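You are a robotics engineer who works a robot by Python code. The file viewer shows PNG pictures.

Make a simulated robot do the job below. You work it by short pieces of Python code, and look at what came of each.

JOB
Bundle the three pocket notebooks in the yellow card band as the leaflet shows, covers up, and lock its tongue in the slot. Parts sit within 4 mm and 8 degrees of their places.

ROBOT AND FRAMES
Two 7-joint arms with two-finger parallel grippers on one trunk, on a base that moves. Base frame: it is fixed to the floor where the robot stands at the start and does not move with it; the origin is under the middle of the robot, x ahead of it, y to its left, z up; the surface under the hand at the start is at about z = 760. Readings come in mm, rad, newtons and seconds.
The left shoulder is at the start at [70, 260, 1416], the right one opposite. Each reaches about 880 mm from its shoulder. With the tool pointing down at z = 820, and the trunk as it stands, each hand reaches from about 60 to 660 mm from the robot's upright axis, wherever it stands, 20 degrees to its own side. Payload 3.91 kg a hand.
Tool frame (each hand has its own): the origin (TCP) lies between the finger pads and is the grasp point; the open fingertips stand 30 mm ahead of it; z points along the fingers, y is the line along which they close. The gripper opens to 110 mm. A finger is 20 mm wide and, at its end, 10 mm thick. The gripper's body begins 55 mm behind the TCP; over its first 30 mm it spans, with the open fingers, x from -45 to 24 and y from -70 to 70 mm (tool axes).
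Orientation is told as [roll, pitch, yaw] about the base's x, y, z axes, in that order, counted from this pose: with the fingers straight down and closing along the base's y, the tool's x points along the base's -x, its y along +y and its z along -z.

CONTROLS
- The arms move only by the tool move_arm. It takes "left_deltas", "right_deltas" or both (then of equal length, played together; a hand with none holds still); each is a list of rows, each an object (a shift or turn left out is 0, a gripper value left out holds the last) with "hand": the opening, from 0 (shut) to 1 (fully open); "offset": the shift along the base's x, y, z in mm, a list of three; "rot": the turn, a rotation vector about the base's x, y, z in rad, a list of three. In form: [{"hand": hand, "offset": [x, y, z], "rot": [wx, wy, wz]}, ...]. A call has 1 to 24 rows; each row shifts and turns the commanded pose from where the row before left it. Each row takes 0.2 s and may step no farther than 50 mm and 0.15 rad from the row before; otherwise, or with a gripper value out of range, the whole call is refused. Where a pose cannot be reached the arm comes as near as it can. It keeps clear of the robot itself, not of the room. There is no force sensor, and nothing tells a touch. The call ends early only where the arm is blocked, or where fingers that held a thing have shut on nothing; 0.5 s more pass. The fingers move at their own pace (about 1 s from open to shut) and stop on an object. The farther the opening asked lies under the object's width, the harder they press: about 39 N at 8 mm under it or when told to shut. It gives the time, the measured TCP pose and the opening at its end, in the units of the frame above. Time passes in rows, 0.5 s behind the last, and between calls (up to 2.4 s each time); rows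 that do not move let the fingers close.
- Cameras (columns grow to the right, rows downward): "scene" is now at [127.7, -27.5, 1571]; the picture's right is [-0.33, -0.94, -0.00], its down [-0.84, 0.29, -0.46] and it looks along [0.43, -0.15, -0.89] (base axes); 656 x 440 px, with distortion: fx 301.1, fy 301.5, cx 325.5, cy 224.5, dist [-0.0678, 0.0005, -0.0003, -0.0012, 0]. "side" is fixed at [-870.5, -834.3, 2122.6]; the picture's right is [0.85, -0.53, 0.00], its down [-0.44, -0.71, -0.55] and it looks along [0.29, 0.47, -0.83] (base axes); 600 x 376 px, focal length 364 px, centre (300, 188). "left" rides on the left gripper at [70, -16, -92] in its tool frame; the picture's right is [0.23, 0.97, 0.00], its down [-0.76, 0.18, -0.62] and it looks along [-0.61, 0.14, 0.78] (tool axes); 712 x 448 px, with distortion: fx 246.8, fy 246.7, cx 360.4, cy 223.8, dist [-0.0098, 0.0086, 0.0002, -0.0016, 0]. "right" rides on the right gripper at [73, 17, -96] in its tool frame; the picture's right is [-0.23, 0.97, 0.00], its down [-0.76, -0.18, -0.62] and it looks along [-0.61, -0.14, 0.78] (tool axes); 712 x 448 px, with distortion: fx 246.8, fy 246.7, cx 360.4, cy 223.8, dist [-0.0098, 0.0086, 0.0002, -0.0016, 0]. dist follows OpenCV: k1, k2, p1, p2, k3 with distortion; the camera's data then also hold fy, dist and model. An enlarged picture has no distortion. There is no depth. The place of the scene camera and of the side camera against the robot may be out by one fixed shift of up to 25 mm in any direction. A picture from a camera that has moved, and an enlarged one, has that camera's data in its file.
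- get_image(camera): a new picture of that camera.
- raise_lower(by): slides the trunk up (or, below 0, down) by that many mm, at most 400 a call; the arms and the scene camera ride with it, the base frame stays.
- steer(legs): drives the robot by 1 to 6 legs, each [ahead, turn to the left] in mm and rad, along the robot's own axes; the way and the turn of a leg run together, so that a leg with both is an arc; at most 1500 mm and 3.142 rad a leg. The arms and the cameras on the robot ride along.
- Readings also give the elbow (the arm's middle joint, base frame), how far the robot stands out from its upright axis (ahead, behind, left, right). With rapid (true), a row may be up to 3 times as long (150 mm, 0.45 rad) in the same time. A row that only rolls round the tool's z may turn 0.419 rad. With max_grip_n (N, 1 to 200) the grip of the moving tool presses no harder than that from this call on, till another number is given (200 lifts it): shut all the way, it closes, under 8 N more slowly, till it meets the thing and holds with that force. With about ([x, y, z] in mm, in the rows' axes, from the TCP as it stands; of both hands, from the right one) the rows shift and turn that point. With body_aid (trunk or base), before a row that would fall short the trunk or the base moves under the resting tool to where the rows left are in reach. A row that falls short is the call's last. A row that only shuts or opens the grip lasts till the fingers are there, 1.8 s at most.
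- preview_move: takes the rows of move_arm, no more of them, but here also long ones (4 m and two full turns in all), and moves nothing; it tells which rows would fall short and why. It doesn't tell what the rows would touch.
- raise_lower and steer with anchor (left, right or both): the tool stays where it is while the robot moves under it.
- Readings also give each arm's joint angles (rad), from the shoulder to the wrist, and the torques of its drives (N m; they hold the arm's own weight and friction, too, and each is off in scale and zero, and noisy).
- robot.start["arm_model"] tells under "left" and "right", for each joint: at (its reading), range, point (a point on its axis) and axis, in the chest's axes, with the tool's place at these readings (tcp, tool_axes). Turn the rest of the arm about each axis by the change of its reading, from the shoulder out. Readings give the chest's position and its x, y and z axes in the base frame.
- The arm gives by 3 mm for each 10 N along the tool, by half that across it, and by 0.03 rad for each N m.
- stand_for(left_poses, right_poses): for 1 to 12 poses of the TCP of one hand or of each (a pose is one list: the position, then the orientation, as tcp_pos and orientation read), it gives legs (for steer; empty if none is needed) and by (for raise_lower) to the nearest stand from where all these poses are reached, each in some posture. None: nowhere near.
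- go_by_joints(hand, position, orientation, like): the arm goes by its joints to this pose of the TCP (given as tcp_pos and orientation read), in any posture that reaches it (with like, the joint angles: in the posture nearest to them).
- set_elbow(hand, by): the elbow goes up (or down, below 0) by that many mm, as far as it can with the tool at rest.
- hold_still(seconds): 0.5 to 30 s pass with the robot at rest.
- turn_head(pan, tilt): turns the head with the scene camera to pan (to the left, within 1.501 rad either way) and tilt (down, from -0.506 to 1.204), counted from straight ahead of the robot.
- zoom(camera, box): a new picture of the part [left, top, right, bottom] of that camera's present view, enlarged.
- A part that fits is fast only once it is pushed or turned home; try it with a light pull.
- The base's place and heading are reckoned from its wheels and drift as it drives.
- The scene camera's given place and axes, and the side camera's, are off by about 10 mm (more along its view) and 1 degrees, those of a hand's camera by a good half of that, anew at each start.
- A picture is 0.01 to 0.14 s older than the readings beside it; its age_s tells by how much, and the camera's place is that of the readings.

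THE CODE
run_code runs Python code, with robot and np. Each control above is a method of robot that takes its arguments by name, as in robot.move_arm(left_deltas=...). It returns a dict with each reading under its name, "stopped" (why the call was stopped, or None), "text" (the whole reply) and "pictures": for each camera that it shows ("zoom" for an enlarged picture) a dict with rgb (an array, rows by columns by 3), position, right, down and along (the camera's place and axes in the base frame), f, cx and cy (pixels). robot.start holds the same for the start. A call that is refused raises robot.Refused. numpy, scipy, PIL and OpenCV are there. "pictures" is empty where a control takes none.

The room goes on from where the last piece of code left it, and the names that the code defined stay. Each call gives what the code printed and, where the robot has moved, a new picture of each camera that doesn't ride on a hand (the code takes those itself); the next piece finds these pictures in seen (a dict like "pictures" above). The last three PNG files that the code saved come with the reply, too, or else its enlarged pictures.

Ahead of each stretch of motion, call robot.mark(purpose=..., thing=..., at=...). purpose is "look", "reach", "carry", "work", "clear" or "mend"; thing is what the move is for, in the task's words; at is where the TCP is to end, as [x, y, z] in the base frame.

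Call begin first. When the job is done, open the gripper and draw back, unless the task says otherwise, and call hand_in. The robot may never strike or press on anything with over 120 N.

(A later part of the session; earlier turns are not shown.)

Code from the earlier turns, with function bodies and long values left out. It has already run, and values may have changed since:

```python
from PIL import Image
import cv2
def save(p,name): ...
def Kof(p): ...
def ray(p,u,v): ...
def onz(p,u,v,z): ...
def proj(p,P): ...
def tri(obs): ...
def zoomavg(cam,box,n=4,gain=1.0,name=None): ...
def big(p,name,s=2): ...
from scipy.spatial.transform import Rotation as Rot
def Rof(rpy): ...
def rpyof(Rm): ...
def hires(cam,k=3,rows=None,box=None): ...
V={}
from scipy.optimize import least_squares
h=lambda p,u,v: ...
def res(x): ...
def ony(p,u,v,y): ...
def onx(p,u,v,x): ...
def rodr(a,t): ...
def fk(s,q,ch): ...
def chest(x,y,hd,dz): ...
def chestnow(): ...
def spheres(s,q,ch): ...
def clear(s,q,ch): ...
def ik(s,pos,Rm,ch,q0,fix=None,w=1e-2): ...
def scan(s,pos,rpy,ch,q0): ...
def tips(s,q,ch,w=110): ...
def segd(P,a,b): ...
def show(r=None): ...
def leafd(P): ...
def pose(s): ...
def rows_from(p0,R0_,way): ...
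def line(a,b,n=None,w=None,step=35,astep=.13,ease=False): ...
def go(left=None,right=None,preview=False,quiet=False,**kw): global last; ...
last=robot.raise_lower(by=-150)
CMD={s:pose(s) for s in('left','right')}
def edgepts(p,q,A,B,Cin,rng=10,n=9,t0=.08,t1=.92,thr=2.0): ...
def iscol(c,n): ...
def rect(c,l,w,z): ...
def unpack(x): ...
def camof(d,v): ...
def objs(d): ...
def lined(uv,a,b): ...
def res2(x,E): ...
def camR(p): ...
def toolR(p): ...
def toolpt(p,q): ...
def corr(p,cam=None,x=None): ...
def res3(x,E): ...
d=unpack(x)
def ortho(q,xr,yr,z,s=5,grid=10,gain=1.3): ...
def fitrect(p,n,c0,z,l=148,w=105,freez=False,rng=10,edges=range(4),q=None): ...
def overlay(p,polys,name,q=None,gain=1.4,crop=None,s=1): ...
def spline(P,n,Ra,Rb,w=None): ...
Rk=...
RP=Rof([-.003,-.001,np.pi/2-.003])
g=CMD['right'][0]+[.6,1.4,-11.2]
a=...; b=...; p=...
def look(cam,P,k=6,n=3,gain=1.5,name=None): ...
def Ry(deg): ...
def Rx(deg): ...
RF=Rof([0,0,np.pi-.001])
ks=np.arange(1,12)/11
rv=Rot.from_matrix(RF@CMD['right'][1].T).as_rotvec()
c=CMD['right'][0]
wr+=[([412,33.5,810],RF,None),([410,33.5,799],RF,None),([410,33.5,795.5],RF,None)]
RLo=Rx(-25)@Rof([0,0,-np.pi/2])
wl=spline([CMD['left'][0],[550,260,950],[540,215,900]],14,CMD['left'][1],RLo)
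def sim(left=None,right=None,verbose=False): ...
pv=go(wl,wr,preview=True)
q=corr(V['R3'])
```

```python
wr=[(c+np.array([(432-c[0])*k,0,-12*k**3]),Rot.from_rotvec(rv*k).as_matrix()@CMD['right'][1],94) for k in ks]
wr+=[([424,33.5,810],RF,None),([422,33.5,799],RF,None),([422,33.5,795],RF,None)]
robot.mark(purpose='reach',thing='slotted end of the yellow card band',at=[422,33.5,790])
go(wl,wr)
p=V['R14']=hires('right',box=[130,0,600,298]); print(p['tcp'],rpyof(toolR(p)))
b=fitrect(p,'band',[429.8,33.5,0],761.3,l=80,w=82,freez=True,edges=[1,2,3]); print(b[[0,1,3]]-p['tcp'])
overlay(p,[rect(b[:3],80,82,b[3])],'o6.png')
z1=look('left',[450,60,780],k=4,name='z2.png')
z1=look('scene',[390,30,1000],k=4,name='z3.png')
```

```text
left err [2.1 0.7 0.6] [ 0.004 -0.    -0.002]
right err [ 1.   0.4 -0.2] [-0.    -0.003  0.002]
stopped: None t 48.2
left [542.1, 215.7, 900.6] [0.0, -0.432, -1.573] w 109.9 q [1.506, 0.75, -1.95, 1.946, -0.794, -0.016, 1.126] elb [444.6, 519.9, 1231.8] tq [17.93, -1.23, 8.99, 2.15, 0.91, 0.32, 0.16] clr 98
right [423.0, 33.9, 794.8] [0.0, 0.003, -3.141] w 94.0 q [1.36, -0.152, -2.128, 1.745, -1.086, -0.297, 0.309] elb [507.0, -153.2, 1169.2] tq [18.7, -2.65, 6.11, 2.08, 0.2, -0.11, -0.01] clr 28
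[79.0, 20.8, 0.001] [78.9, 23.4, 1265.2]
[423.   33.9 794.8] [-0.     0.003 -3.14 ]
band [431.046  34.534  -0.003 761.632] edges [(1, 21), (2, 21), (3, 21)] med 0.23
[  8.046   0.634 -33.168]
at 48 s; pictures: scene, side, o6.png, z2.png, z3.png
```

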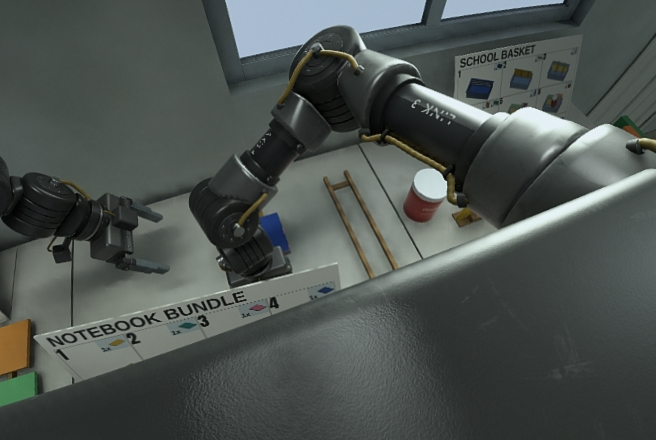

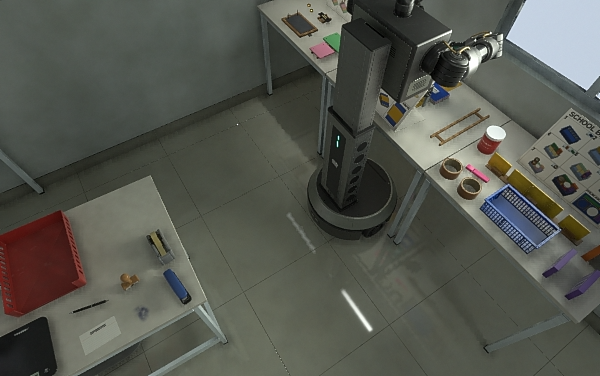

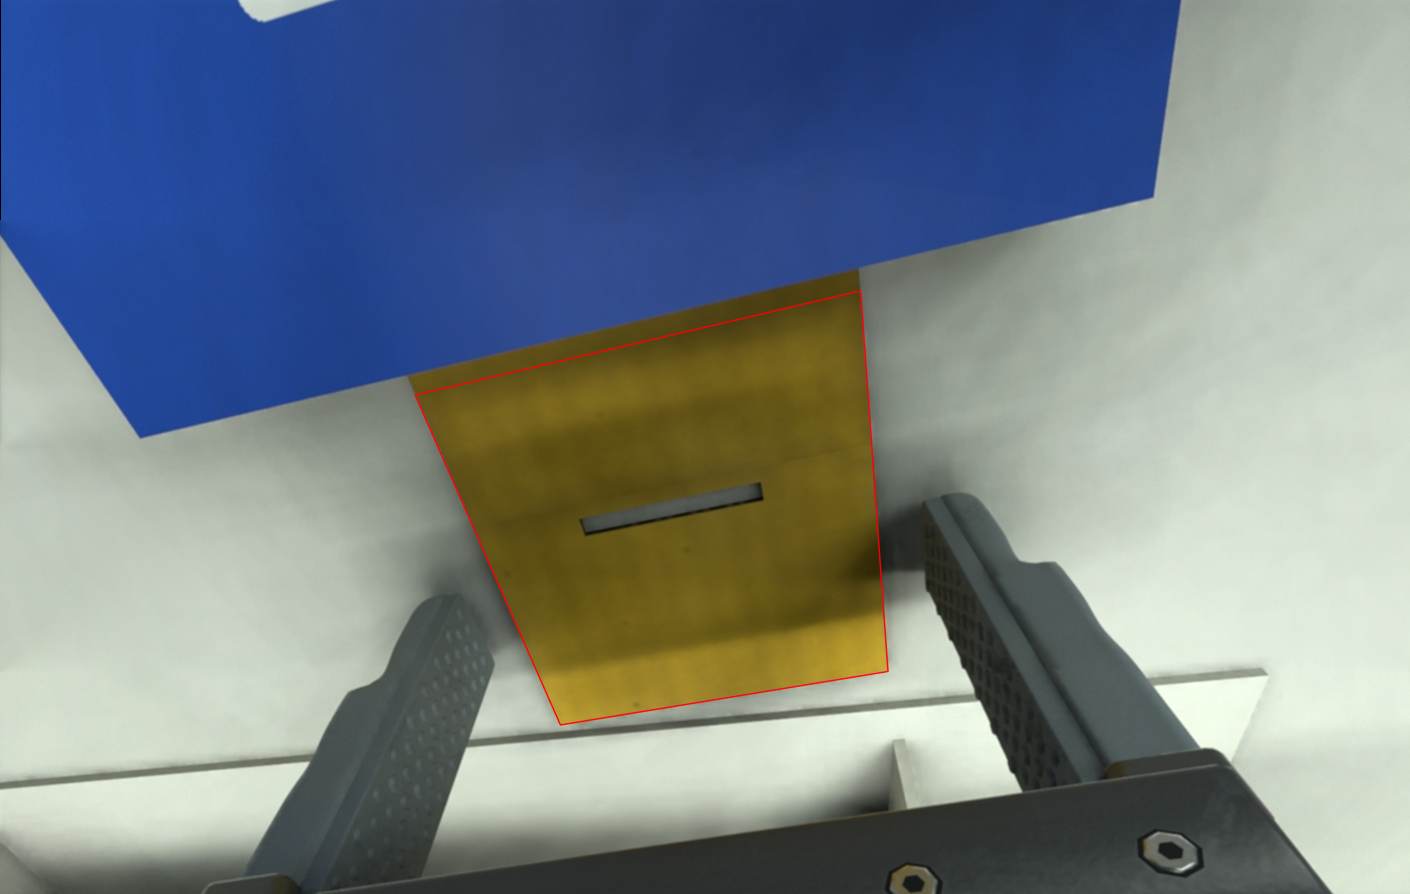

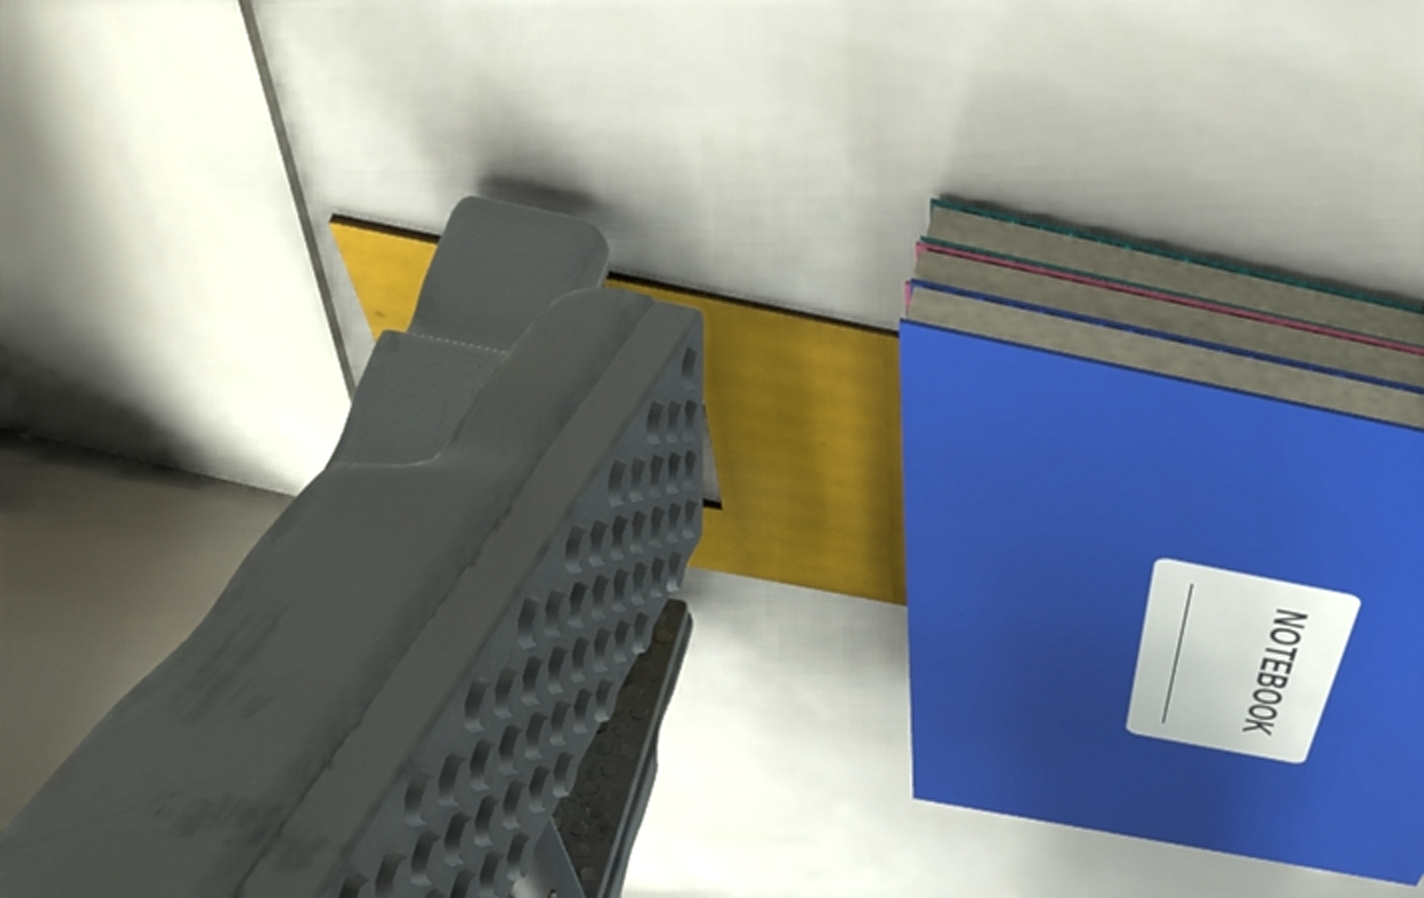

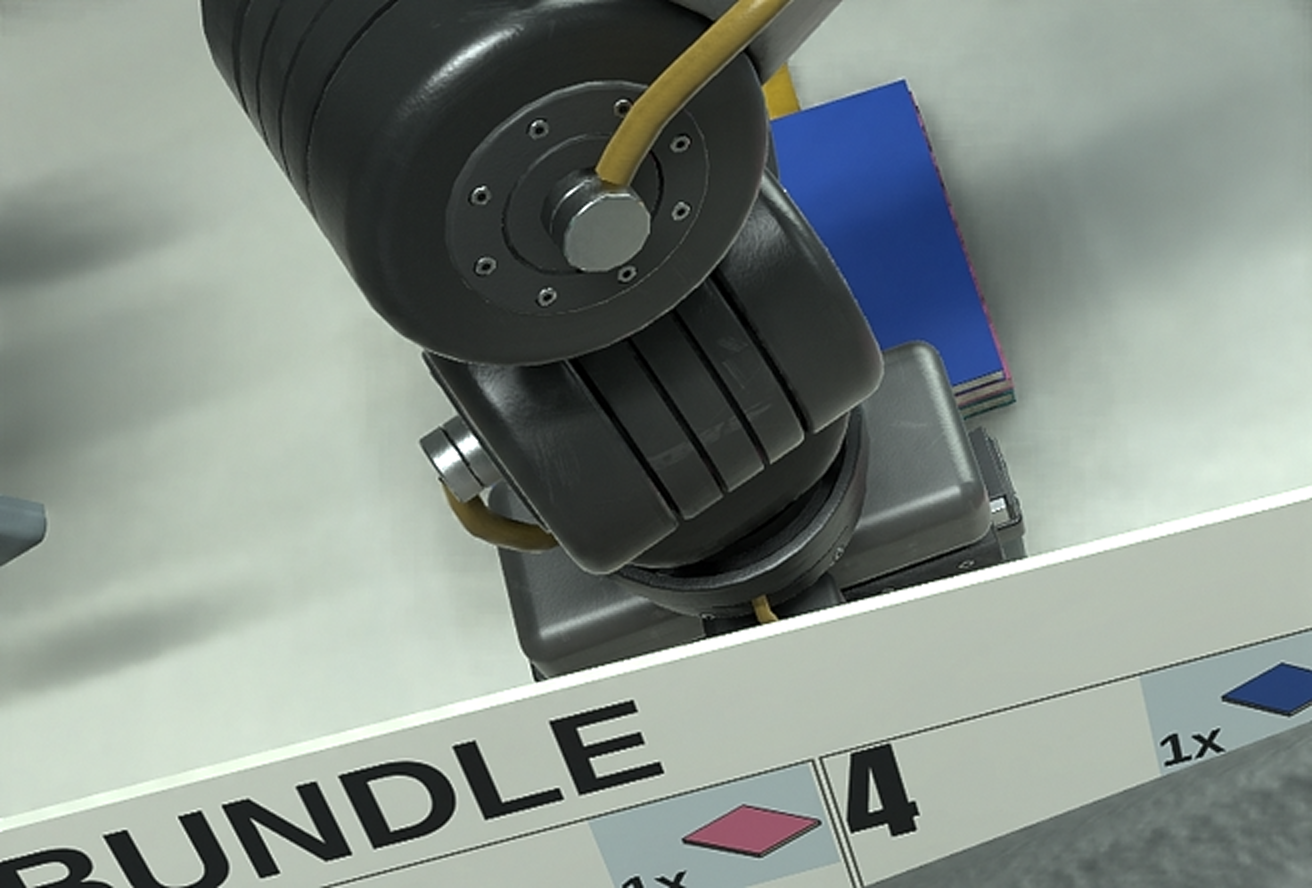

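```python
g=CMD['right'][0]+[0,.6,-5.6]
wl=line(CMD['left'],([502,212,897],RLo),n=3)
sim(wl)
go(left=wl,right=[(g+[0,0,2],RF,None),(g,RF,None),(g,RF,None)],quiet=True,max_grip_n=8)
p=hires('right',box=[200,70,560,290]); b=fitrect(p,'band',[429.8,33.5,0],761.3,l=80,w=82,freez=True,edges=[1,2,3]); rel=b[[0,1,3]]-p['tcp']; print(rel,last['right_joint torques'])
if rel[2]>-29.1:
    go(right=[(g,RF,66)])
    z1=look('left',[450,60,780],k=4,name='z2.png')
    z1=look('right',[422,33,761],k=3,name='z3.png')
```

```text
ikerr [0. 0.] leafL,leafR,arms,wall,zmin [ 64.  28. 110. 150. 841.]
left err [-0.4  1.4 -0.4] [ 0.004 -0.002  0.001]
right err [-0.6  1.1 -0.2] [-0.    -0.003  0.002]
band [429.941  35.276  -0.003 760.423] edges [(1, 21), (2, 21), (3, 21)] med 0.18
[  8.541   0.076 -28.777] [17.46, -2.36, 5.42, 2.22, -0.09, 0.24, 0.03]
right err [-0.5  1.3 -0.2] [-0.    -0.001  0.002]
stopped: None t 50.8
left [503.4, 211.5, 896.6] [0.0, -0.432, -1.571] w 109.9 q [1.477, 0.785, -1.95, 2.075, -0.792, -0.117, 1.173] elb [435.9, 531.3, 1226.0] tq [16.9, -0.94, 7.92, 2.78, 0.92, 0.24, 0.15] clr 64
right [421.5, 35.4, 789.2] [0.0, 0.001, -3.141] w 79.0 q [1.349, -0.154, -2.133, 1.733, -1.08, -0.298, 0.302] elb [506.8, -152.5, 1165.7] tq [17.42, -1.94, 5.84, 2.15, 0.24, -0.2, -0.06] clr 30
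[79.0, 20.8, 0.001] [78.8, 23.1, 1265.2]
at 51 s; pictures: scene, side, z2.png, z3.png
```

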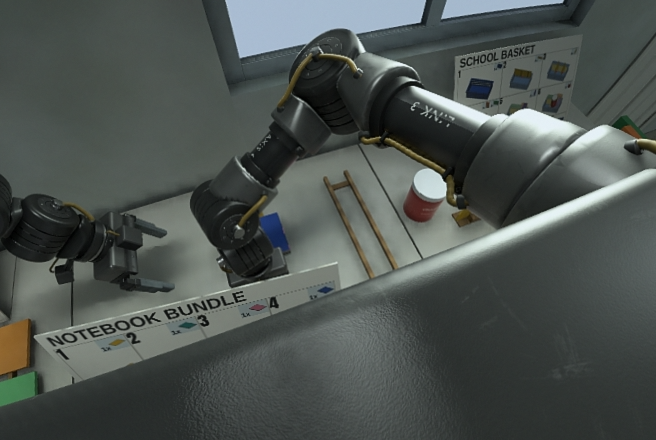

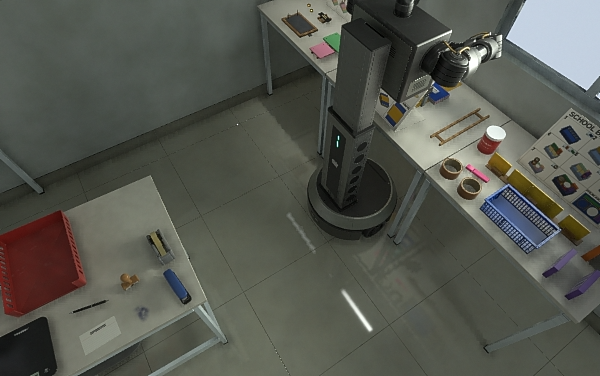

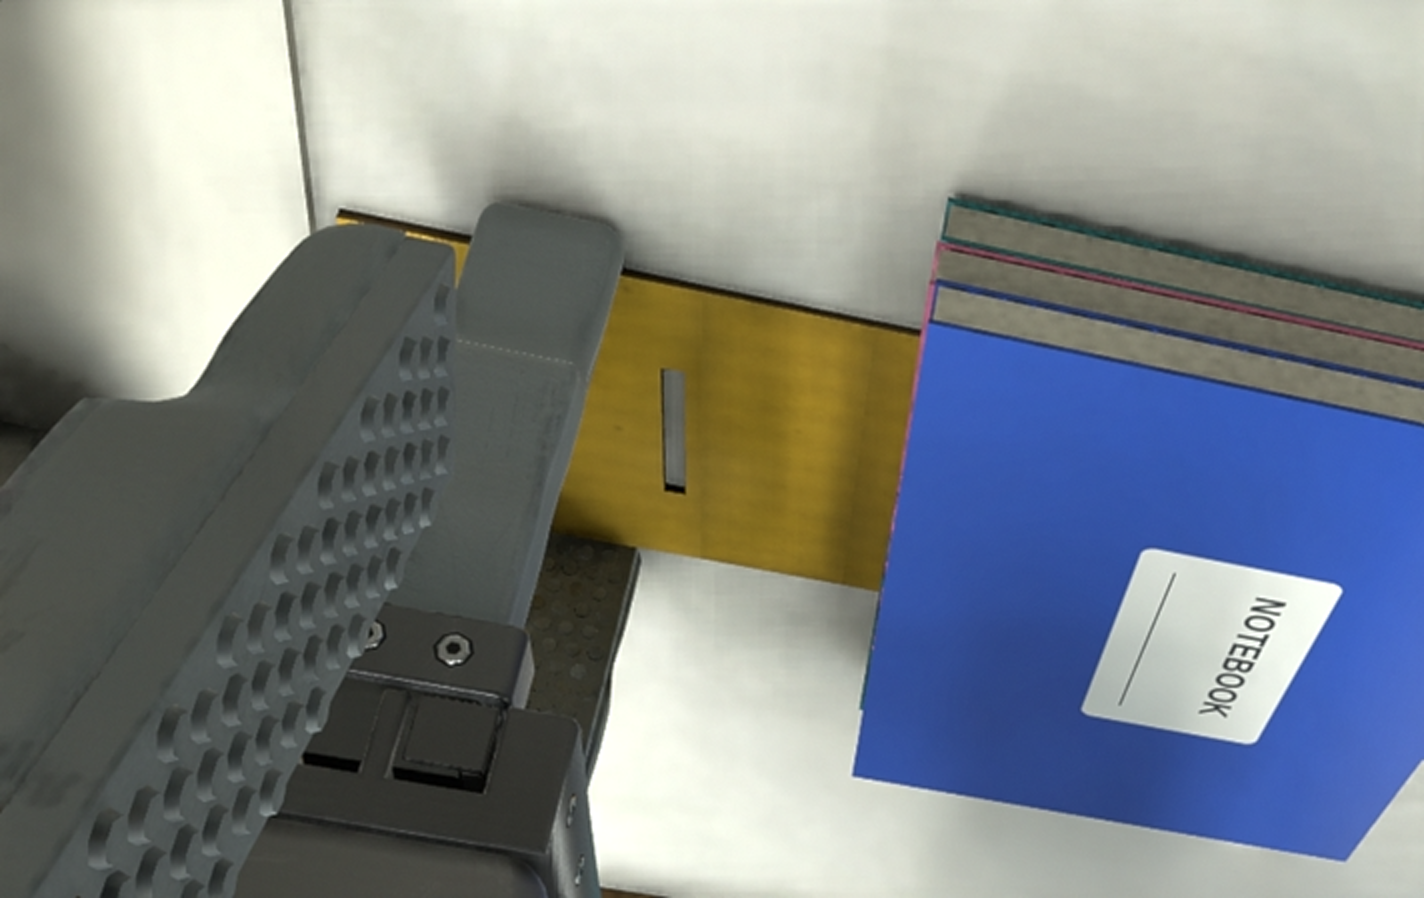

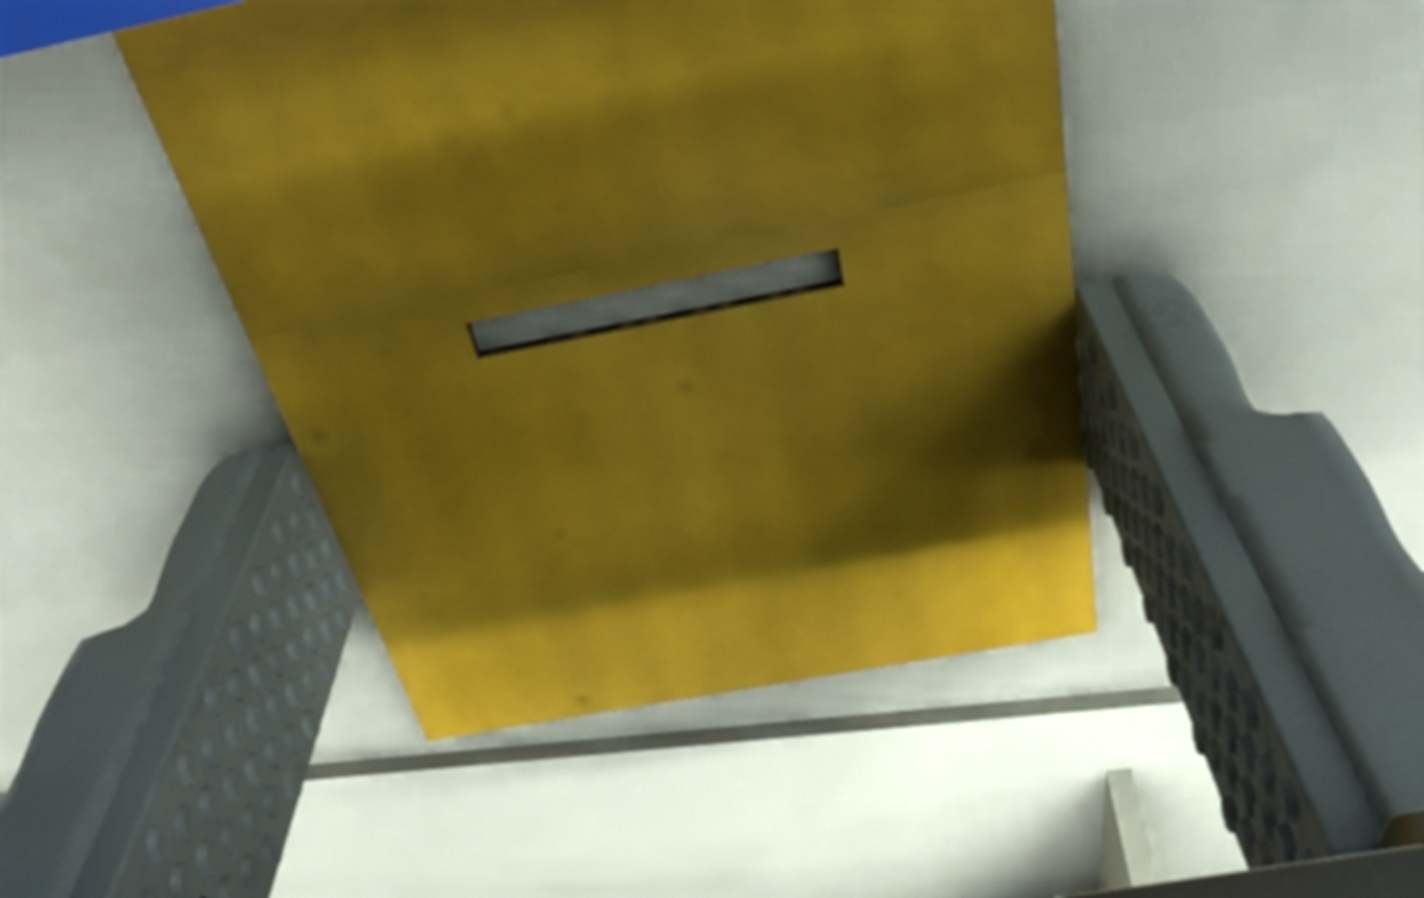

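```python
def arc(start,piv,deg,n,w=None,lift=0):
    p0,Ra=start; p0=np.array(p0,float)+[0,0,lift]; pv=p0+np.array(piv,float)
    return [(pv+Ry(deg*k)@(p0-pv),Ry(deg*k)@Ra,w) for k in np.arange(1,n+1)/n]
wr=arc(CMD['right'],[49.7,0,-29.5],54,10,lift=.7)
sim(right=wr); pv=go(right=wr,preview=True); print(pv)
if 'every' in pv:
    robot.mark(purpose='work',thing='slotted end of the yellow card band',at=wr[-1][0].tolist())
    go(right=wr)
    z1=look('left',[470,60,790],k=3,name='z2.png')
    z2=look('right',toolpt({'tcp':pose('right')[0],'Rt':pose('right')[1]} if False else dict(tcp=pose('right')[0],Rt=pose('right')[1],rpy=last['right_orientation'],cam='right',right=[1,0,0],down=[0,1,0],along=[0,0,1]),[0,0,30])[0],k=2,name='z3.png')
```

```text
ikerr [0.  7.6] leafL,leafR,arms,wall,zmin [ 64.  48.  73.  85. 796.]
every row is in reach
right err [-2.853  0.    -0.548] [ 0.002 -0.043  0.004]
stopped: None t 53.3
left [503.8, 211.3, 896.6] [0.0, -0.432, -1.571] w 109.9 q [1.477, 0.785, -1.95, 2.075, -0.792, -0.117, 1.173] elb [436.6, 529.7, 1226.9] tq [16.67, -0.32, 7.9, 3.07, 0.99, 0.22, 0.08] clr 66
right [463.5, 34.1, 817.6] [-0.001, -0.899, -3.137] w 79.0 q [1.307, -0.389, -2.546, 0.752, -1.087, 1.264, -0.419] elb [474.0, -76.9, 1149.5] tq [21.53, -2.97, 2.98, -1.72, -0.46, 0.65, -0.12] clr 107
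[79.0, 20.8, 0.001] [81.3, 22.9, 1263.9]
at 53 s; pictures: scene, side, z2.png, z3.png
```

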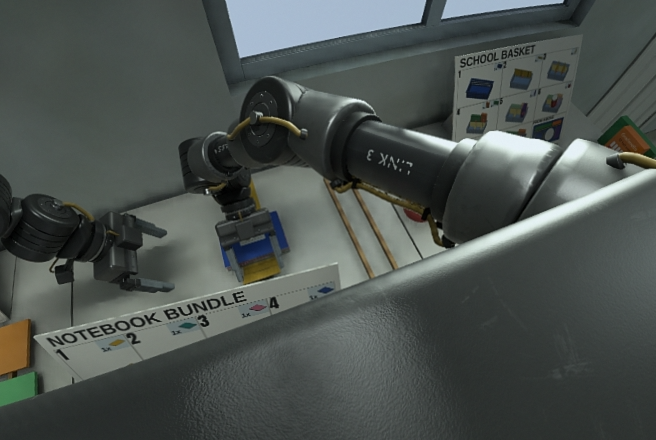

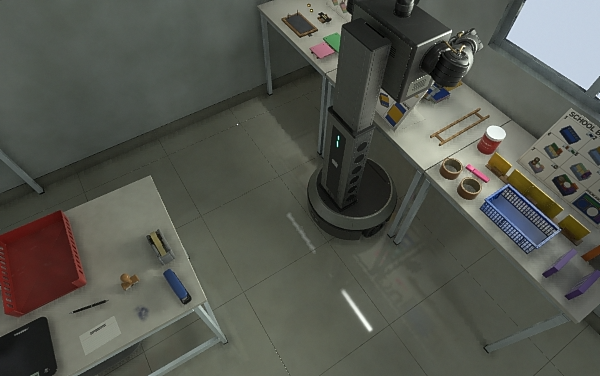

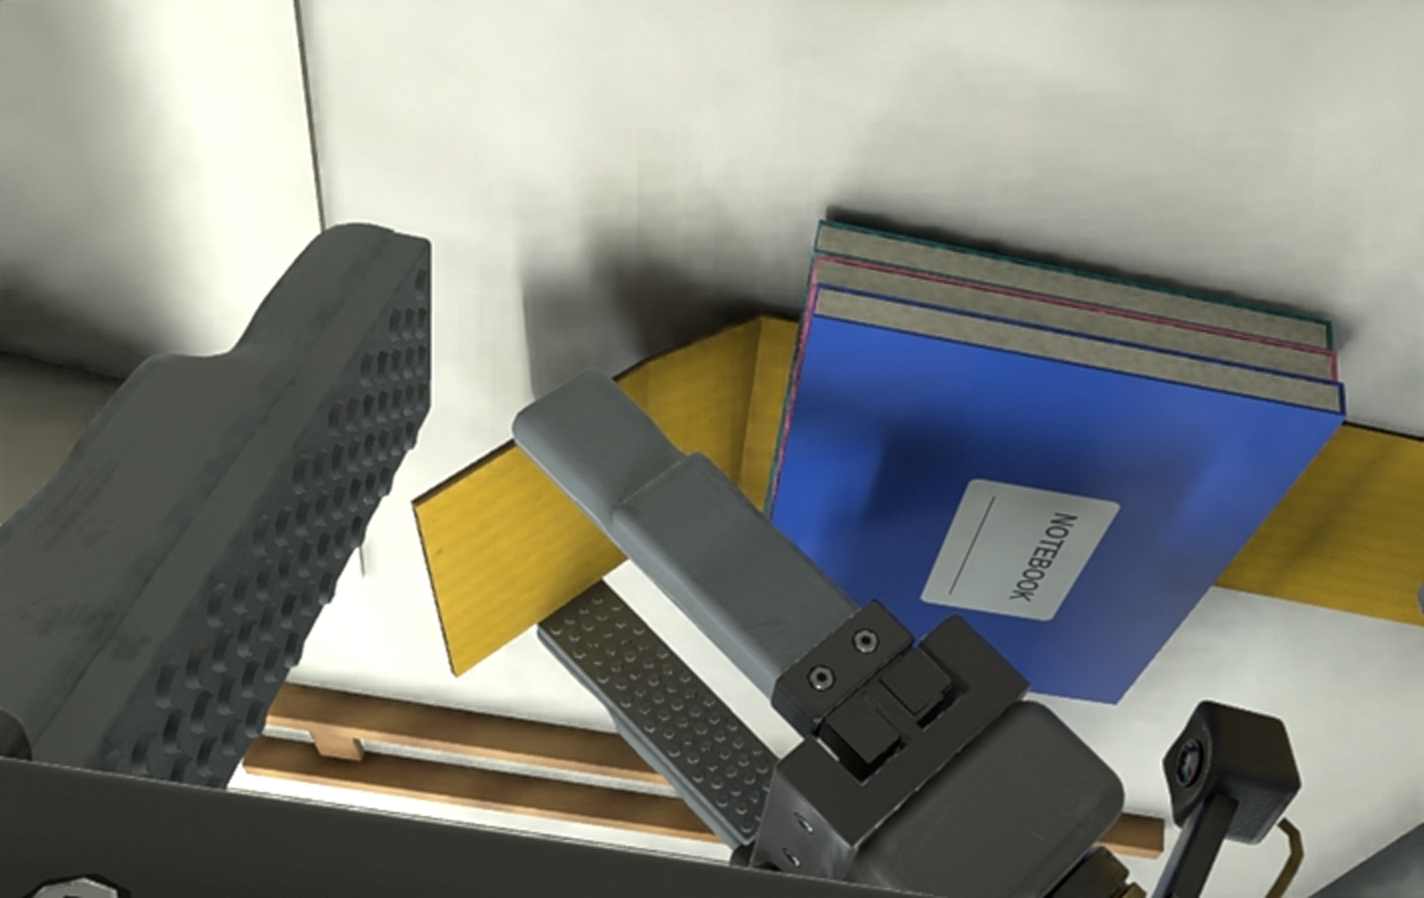

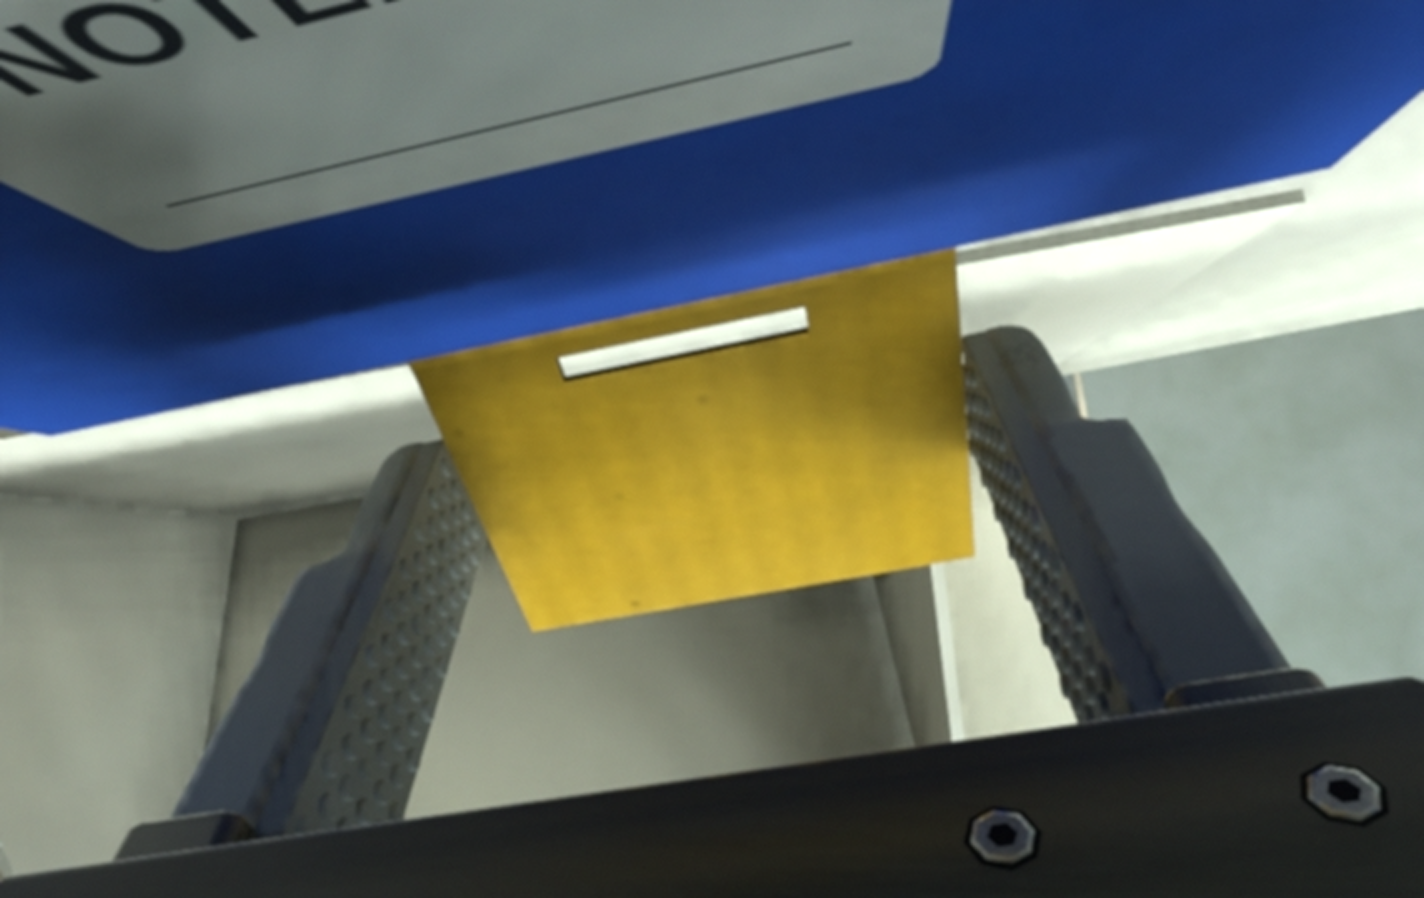

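```python
def sidev(q,y=73.5,xr=(400,640),zr=(750,880),s=6,name='sv.png',gain=1.0,marks=()):
    xs=np.arange(xr[0],xr[1],1/s); zs=np.arange(zr[1],zr[0],-1/s); X,Z=np.meshgrid(xs,zs)
    P=np.stack([X,np.full_like(X,y),Z],-1)-q['position']; dd=P@q['along']
    u=(P@q['right'])/dd*q['f']+q['cx']; v=(P@q['down'])/dd*q['f']+q['cy']
    im=np.clip(cv2.remap(q['rgb'],u.astype(np.float32),v.astype(np.float32),cv2.INTER_CUBIC)*float(gain),0,255).astype(np.uint8)
    for x_ in range(int(np.ceil(xr[0]/10))*10,xr[1],10):
        for z_ in range(int(np.ceil(zr[0]/10))*10,zr[1],10):
            cv2.drawMarker(im,(int((x_-xr[0])*s),int((zr[1]-z_)*s)),(255,0,0),cv2.MARKER_CROSS,5,1)
            if x_==int(np.ceil(xr[0]/10))*10: cv2.putText(im,str(z_),(4,int((zr[1]-z_)*s)+4),0,.4,(255,0,0),1)
        cv2.putText(im,str(x_),(int((x_-xr[0])*s)-12,12),0,.4,(255,0,0),1)
    for m in marks: cv2.polylines(im,[np.round(np.c_[(m[:,0]-xr[0])*s,(zr[1]-m[:,-1])*s]).astype(np.int32)],False,(0,255,0),1,cv2.LINE_AA)
    Image.fromarray(im).save(name)
for uv in[(762,317),(647,360),(413,503)]: print(ony(z1,*uv,73.5))
go(right=[(*CMD['right'],88)],quiet=True)
z1=look('left',[470,60,790],k=3); sidev(z1,xr=(380,600))
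```

```text
[476.029  73.5   763.272]
[455.054  73.5   779.782]
[419.449  73.5   821.935]
right err [-2.653  0.1   -0.648] [ 0.002 -0.046  0.005]
at 54 s; pictures: scene, side, sv.png
```

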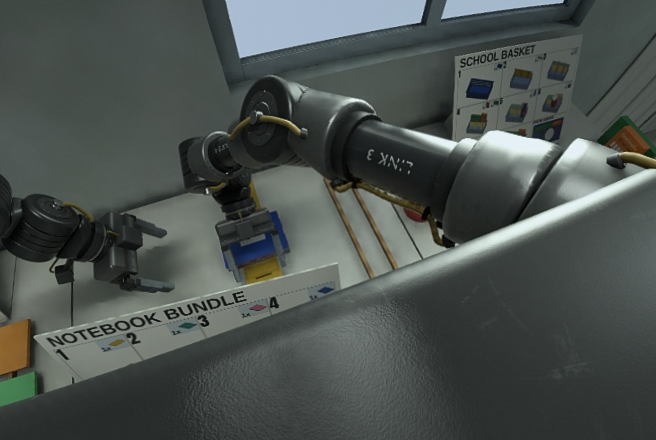

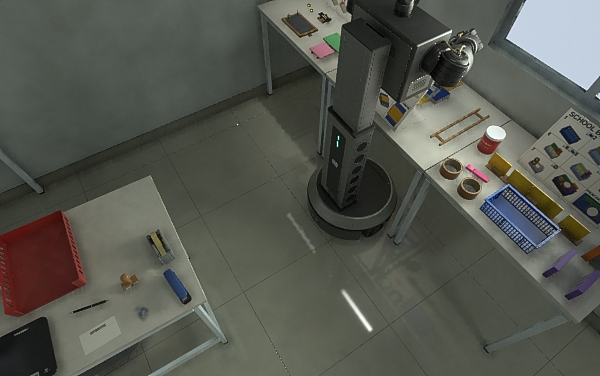

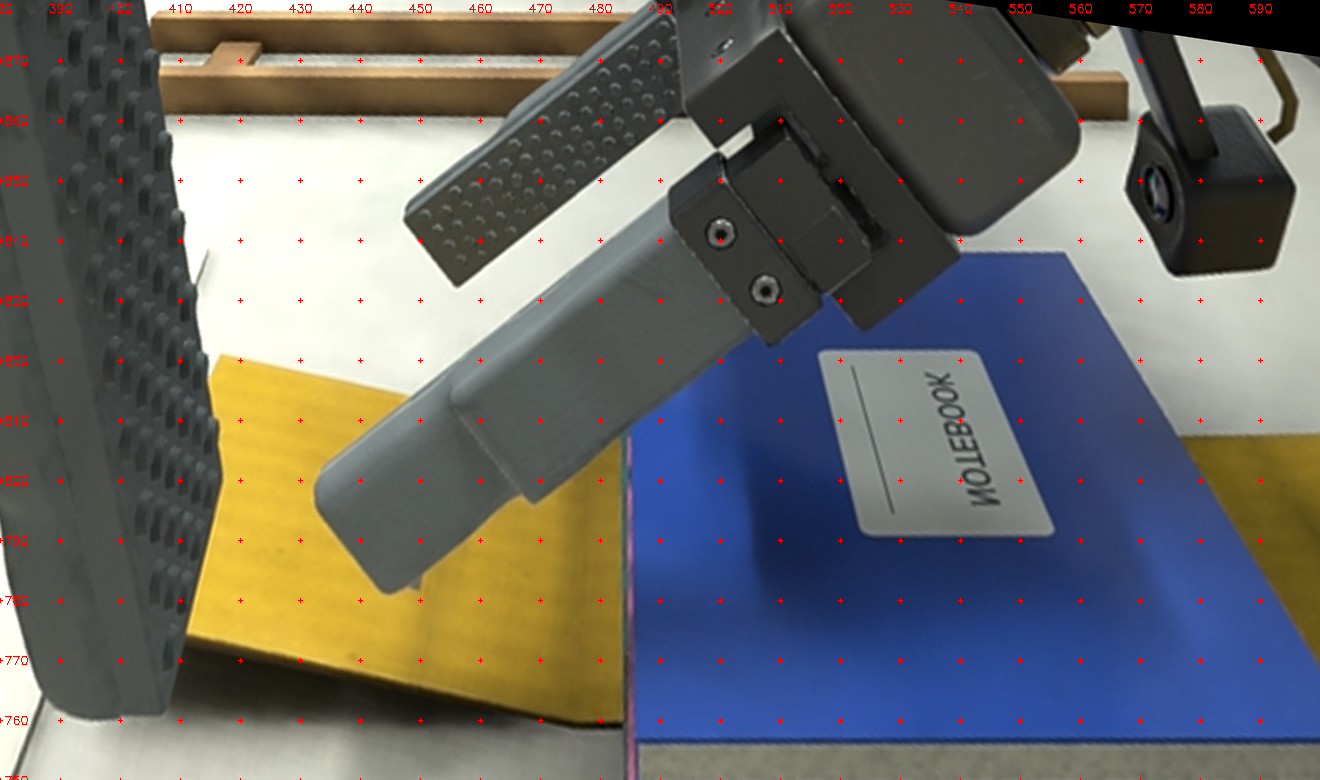

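```python
B=dict(x=476.,y=33.5,yaw=0.,c3=13.,c4=0.,c2=0.,c1=0.,c0=0.,z=760.75)
def dn(a): a=np.radians(a); return np.array([-np.cos(a),0,np.sin(a)])
def df(a): a=np.radians(a); return np.array([np.cos(a),0,np.sin(a)])
def chain(B):
    c3=np.zeros(3); c4=c3+27.4*dn(B['c3']); e=c4+54.8*dn(B['c3']+B['c4'])
    c2=np.array([114.,0,0]); c1=c2+29.7*df(B['c2']); c0=c1+109.1*df(B['c2']+B['c1']); t=c0+19.5*df(B['c2']+B['c1']+B['c0'])
    return dict(e=e,c4=c4,c3=c3,c2=c2,c1=c1,c0=c0,t=t,s0=c4+2.4*dn(B['c3']+B['c4']),s1=c4+6.8*dn(B['c3']+B['c4']))
def bw(B,P): return np.atleast_2d(P)@rodr([0,0,1],B['yaw']).T+[B['x'],B['y'],B['z']]
def panels(B,eye):
    C=chain(B); Y=np.array([0,1.,0]); out={}
    for n,a,b,hw in[('flap','c4','e',40),('nwall','c3','c4',40),('fwall','c2','c1',40),('top','c1','c0',40),('slot','s0','s1',19),('tongue','c0','t',17)]:
        a,b=C[a],C[b]
        P=[a+hw*Y,b+hw*Y,b-hw*Y,a-hw*Y] if n!='tongue' else [a+17*Y,(a+b)/2+17*Y,b+12*Y,b-12*Y,(a+b)/2-17*Y,a-17*Y]
        P=bw(B,P); nn=np.cross(P[1]-P[0],P[-1]-P[0]); nn/=np.linalg.norm(nn)
        out[n]=P+.75*nn*np.sign(nn@(eye-P[0]))
    return out
def fitband(B,qs,edges,free,rngs=(14,6,3),pts=()):
    B=dict(B); sc={k:(.02 if k=='yaw' else 5 if k in'xyz' else 20) for k in free}; x0=np.array([B[k] for k in free])
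    for rg in rngs:
        E=[]
        for q in qs:
            Pn=panels(B,q['position'])
            for n,i in edges:
                c=Pn[n]; e=[u for u,col in edgepts(q,q,c[i],c[(i+1)%len(c)],c.mean(0),rng=rg,n=15) if iscol(col,'band')]
                if len(e)>=2: E.append((q,n,i,np.array(e)))
        def f(y):
            b=dict(B,**dict(zip(free,y))); r=[(y-x0)/[sc[k] for k in free]]
            for q,n,i,e in E:
                pr=proj(q,panels(b,q['position'])[n]); r.append(lined(e,pr[i],pr[(i+1)%len(pr)]))
            for q,n,i,uv in pts: r.append(proj(q,panels(b,q['position'])[n][i])[0]-uv)
            return np.concatenate(r)
        so=least_squares(f,[B[k] for k in free],loss='cauchy' if edges else 'linear',f_scale=rg/3); B.update(zip(free,so.x))
    print({k:round(float(v),3) for k,v in B.items()},[(q['cam'][0],n,i,len(e)) for q,n,i,e in E],'med %.2f'%np.median(np.abs(so.fun)))
    return B
def drawband(q,B,name,extra=(),**kw): overlay(q,list(panels(B,q['position']).values())+list(extra),name,q=q,**kw)
ql=corr(hires('left',box=[180,90,620,290],k=4))
B=fitband(B,[ql],[('flap',0),('flap',1),('flap',2),('nwall',0),('nwall',2),('top',0),('top',1),('top',2),('tongue',2)],['x','y','yaw','c3','c4','z'])
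nb=fitrect(ql,'blue',[536,33.5,0],785.5,freez=True,q=ql)
drawband(ql,B,'o7.png',[rect(nb[:3],148,105,nb[3])])
```

```text
{'x': 477.226, 'y': 35.948, 'yaw': -0.01, 'c3': 13.435, 'c4': -0.555, 'c2': 0.0, 'c1': 0.0, 'c0': 0.0, 'z': 760.536} [('l', 'flap', 0, 12), ('l', 'flap', 1, 2), ('l', 'flap', 2, 12), ('l', 'nwall', 0, 15), ('l', 'top', 0, 12), ('l', 'top', 1, 11), ('l', 'top', 2, 6), ('l', 'tongue', 2, 15)] med 0.27
blue [537.83   34.223  -0.003 784.491] edges [(0, 14), (1, 5), (2, 11), (3, 21)] med 0.20
at 54 s; pictures: o7.png
```

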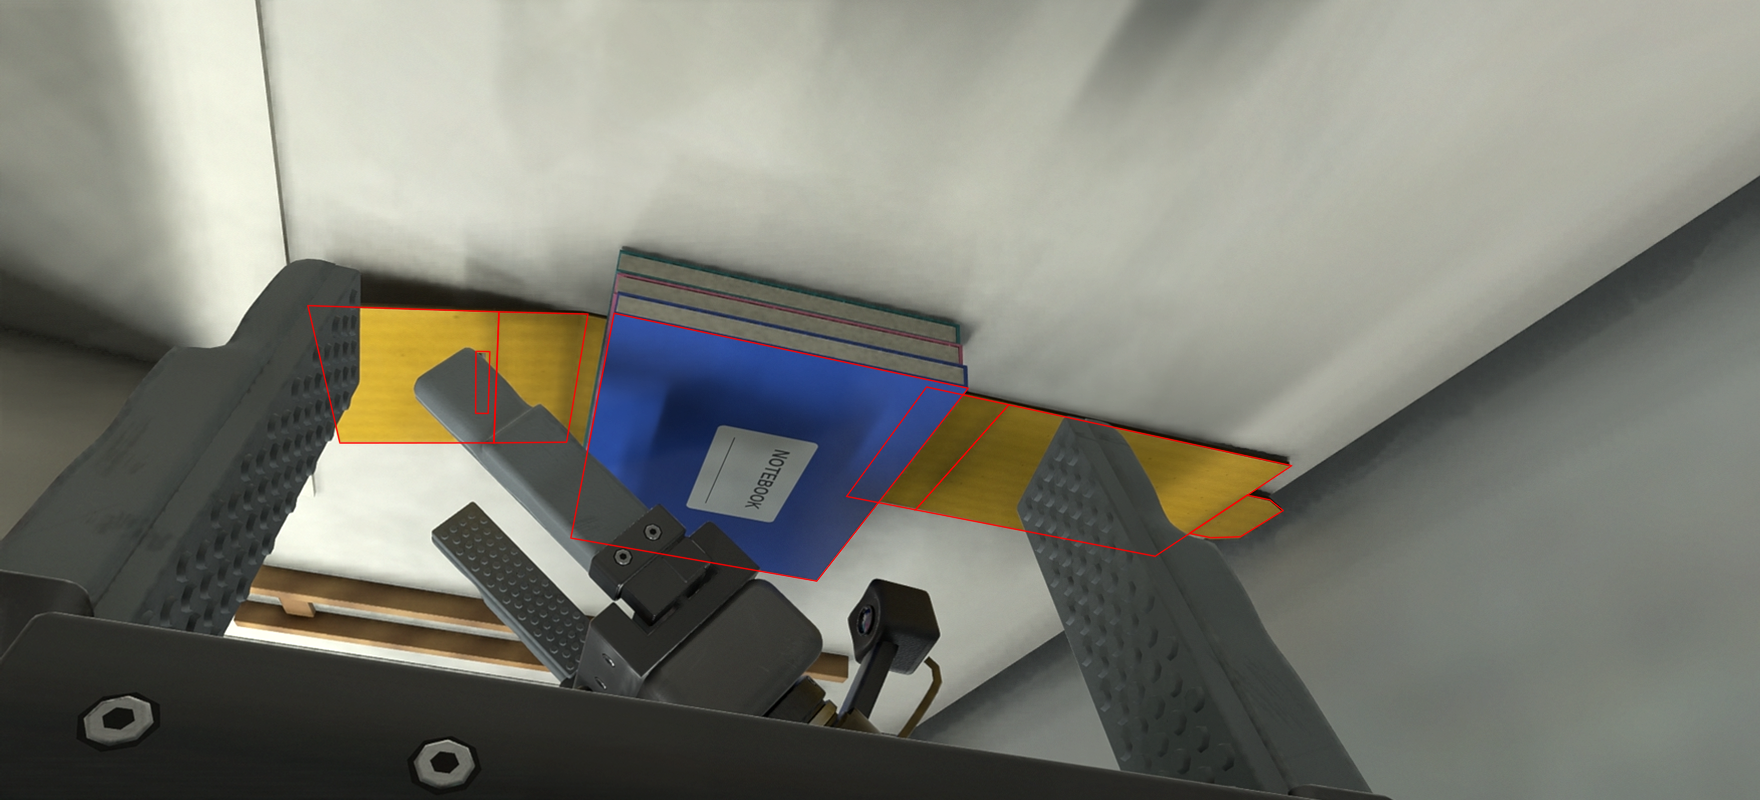

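```python
PV=np.array([4.,0,25])
def at(P,Rm,loc,w=None): return (np.array(P,float)-Rm@np.array(loc,float),Rm,w)
e0=bw(B,chain(B)['e'])[0]+[-.5,-1.2,0]; print(e0)
RF=Rof([0,0,np.pi-.006])
tg=at(e0,Ry(15)@RF,PV)
wr=line(CMD['right'],tg,n=6)
sim(right=wr); pv=go(right=wr,preview=True); print(pv)
robot.mark(purpose='reach',thing='slotted end of the yellow card band',at=tg[0].tolist())
go(right=wr)
qr=corr(hires('right',box=[200,60,560,295],k=4))
Br=fitband(B,[qr],[('flap',0),('flap',1),('flap',2),('nwall',0),('nwall',2)],['x','y','yaw','c3','c4'])
def intool(q,P): return (np.atleast_2d(P)-q['tcp'])@q['Rt']
print('end in tool',intool(qr,bw(Br,chain(Br)['e'])))
drawband(qr,Br,'o7.png')
```

```text
[396.659  35.555 779.119]
ikerr [0. 0.] leafL,leafR,arms,wall,zmin [ 66.  51.  84. 104. 805.]
every row is in reach
right err [-2.666  1.021  0.698] [-0.001 -0.039  0.005]
stopped: None t 55.5
left [503.4, 211.7, 896.6] [0.0, -0.432, -1.571] w 109.9 q [1.477, 0.785, -1.95, 2.075, -0.792, -0.115, 1.173] elb [435.4, 528.7, 1225.2] tq [17.78, -0.85, 7.98, 3.75, 0.97, 0.22, 0.22] clr 66
right [396.6, 36.6, 805.0] [0.002, -0.223, 3.14] w 88.3 q [1.306, -0.096, -2.005, 1.695, -1.148, -0.094, 0.211] elb [503.6, -173.4, 1157.0] tq [19.14, -2.73, 6.69, 2.46, 0.12, 0.23, -0.08] clr 43
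[79.0, 20.8, 0.001] [80.8, 23.2, 1263.8]
{'x': 476.376, 'y': 34.707, 'yaw': 0.0, 'c3': 16.088, 'c4': -3.872, 'c2': 0.0, 'c1': 0.0, 'c0': 0.0, 'z': 760.536} [('r', 'flap', 1, 15), ('r', 'flap', 2, 15)] med 0.06
end in tool [[ 5.487  1.859 24.676]]
at 55 s; pictures: scene, side, o7.png
```

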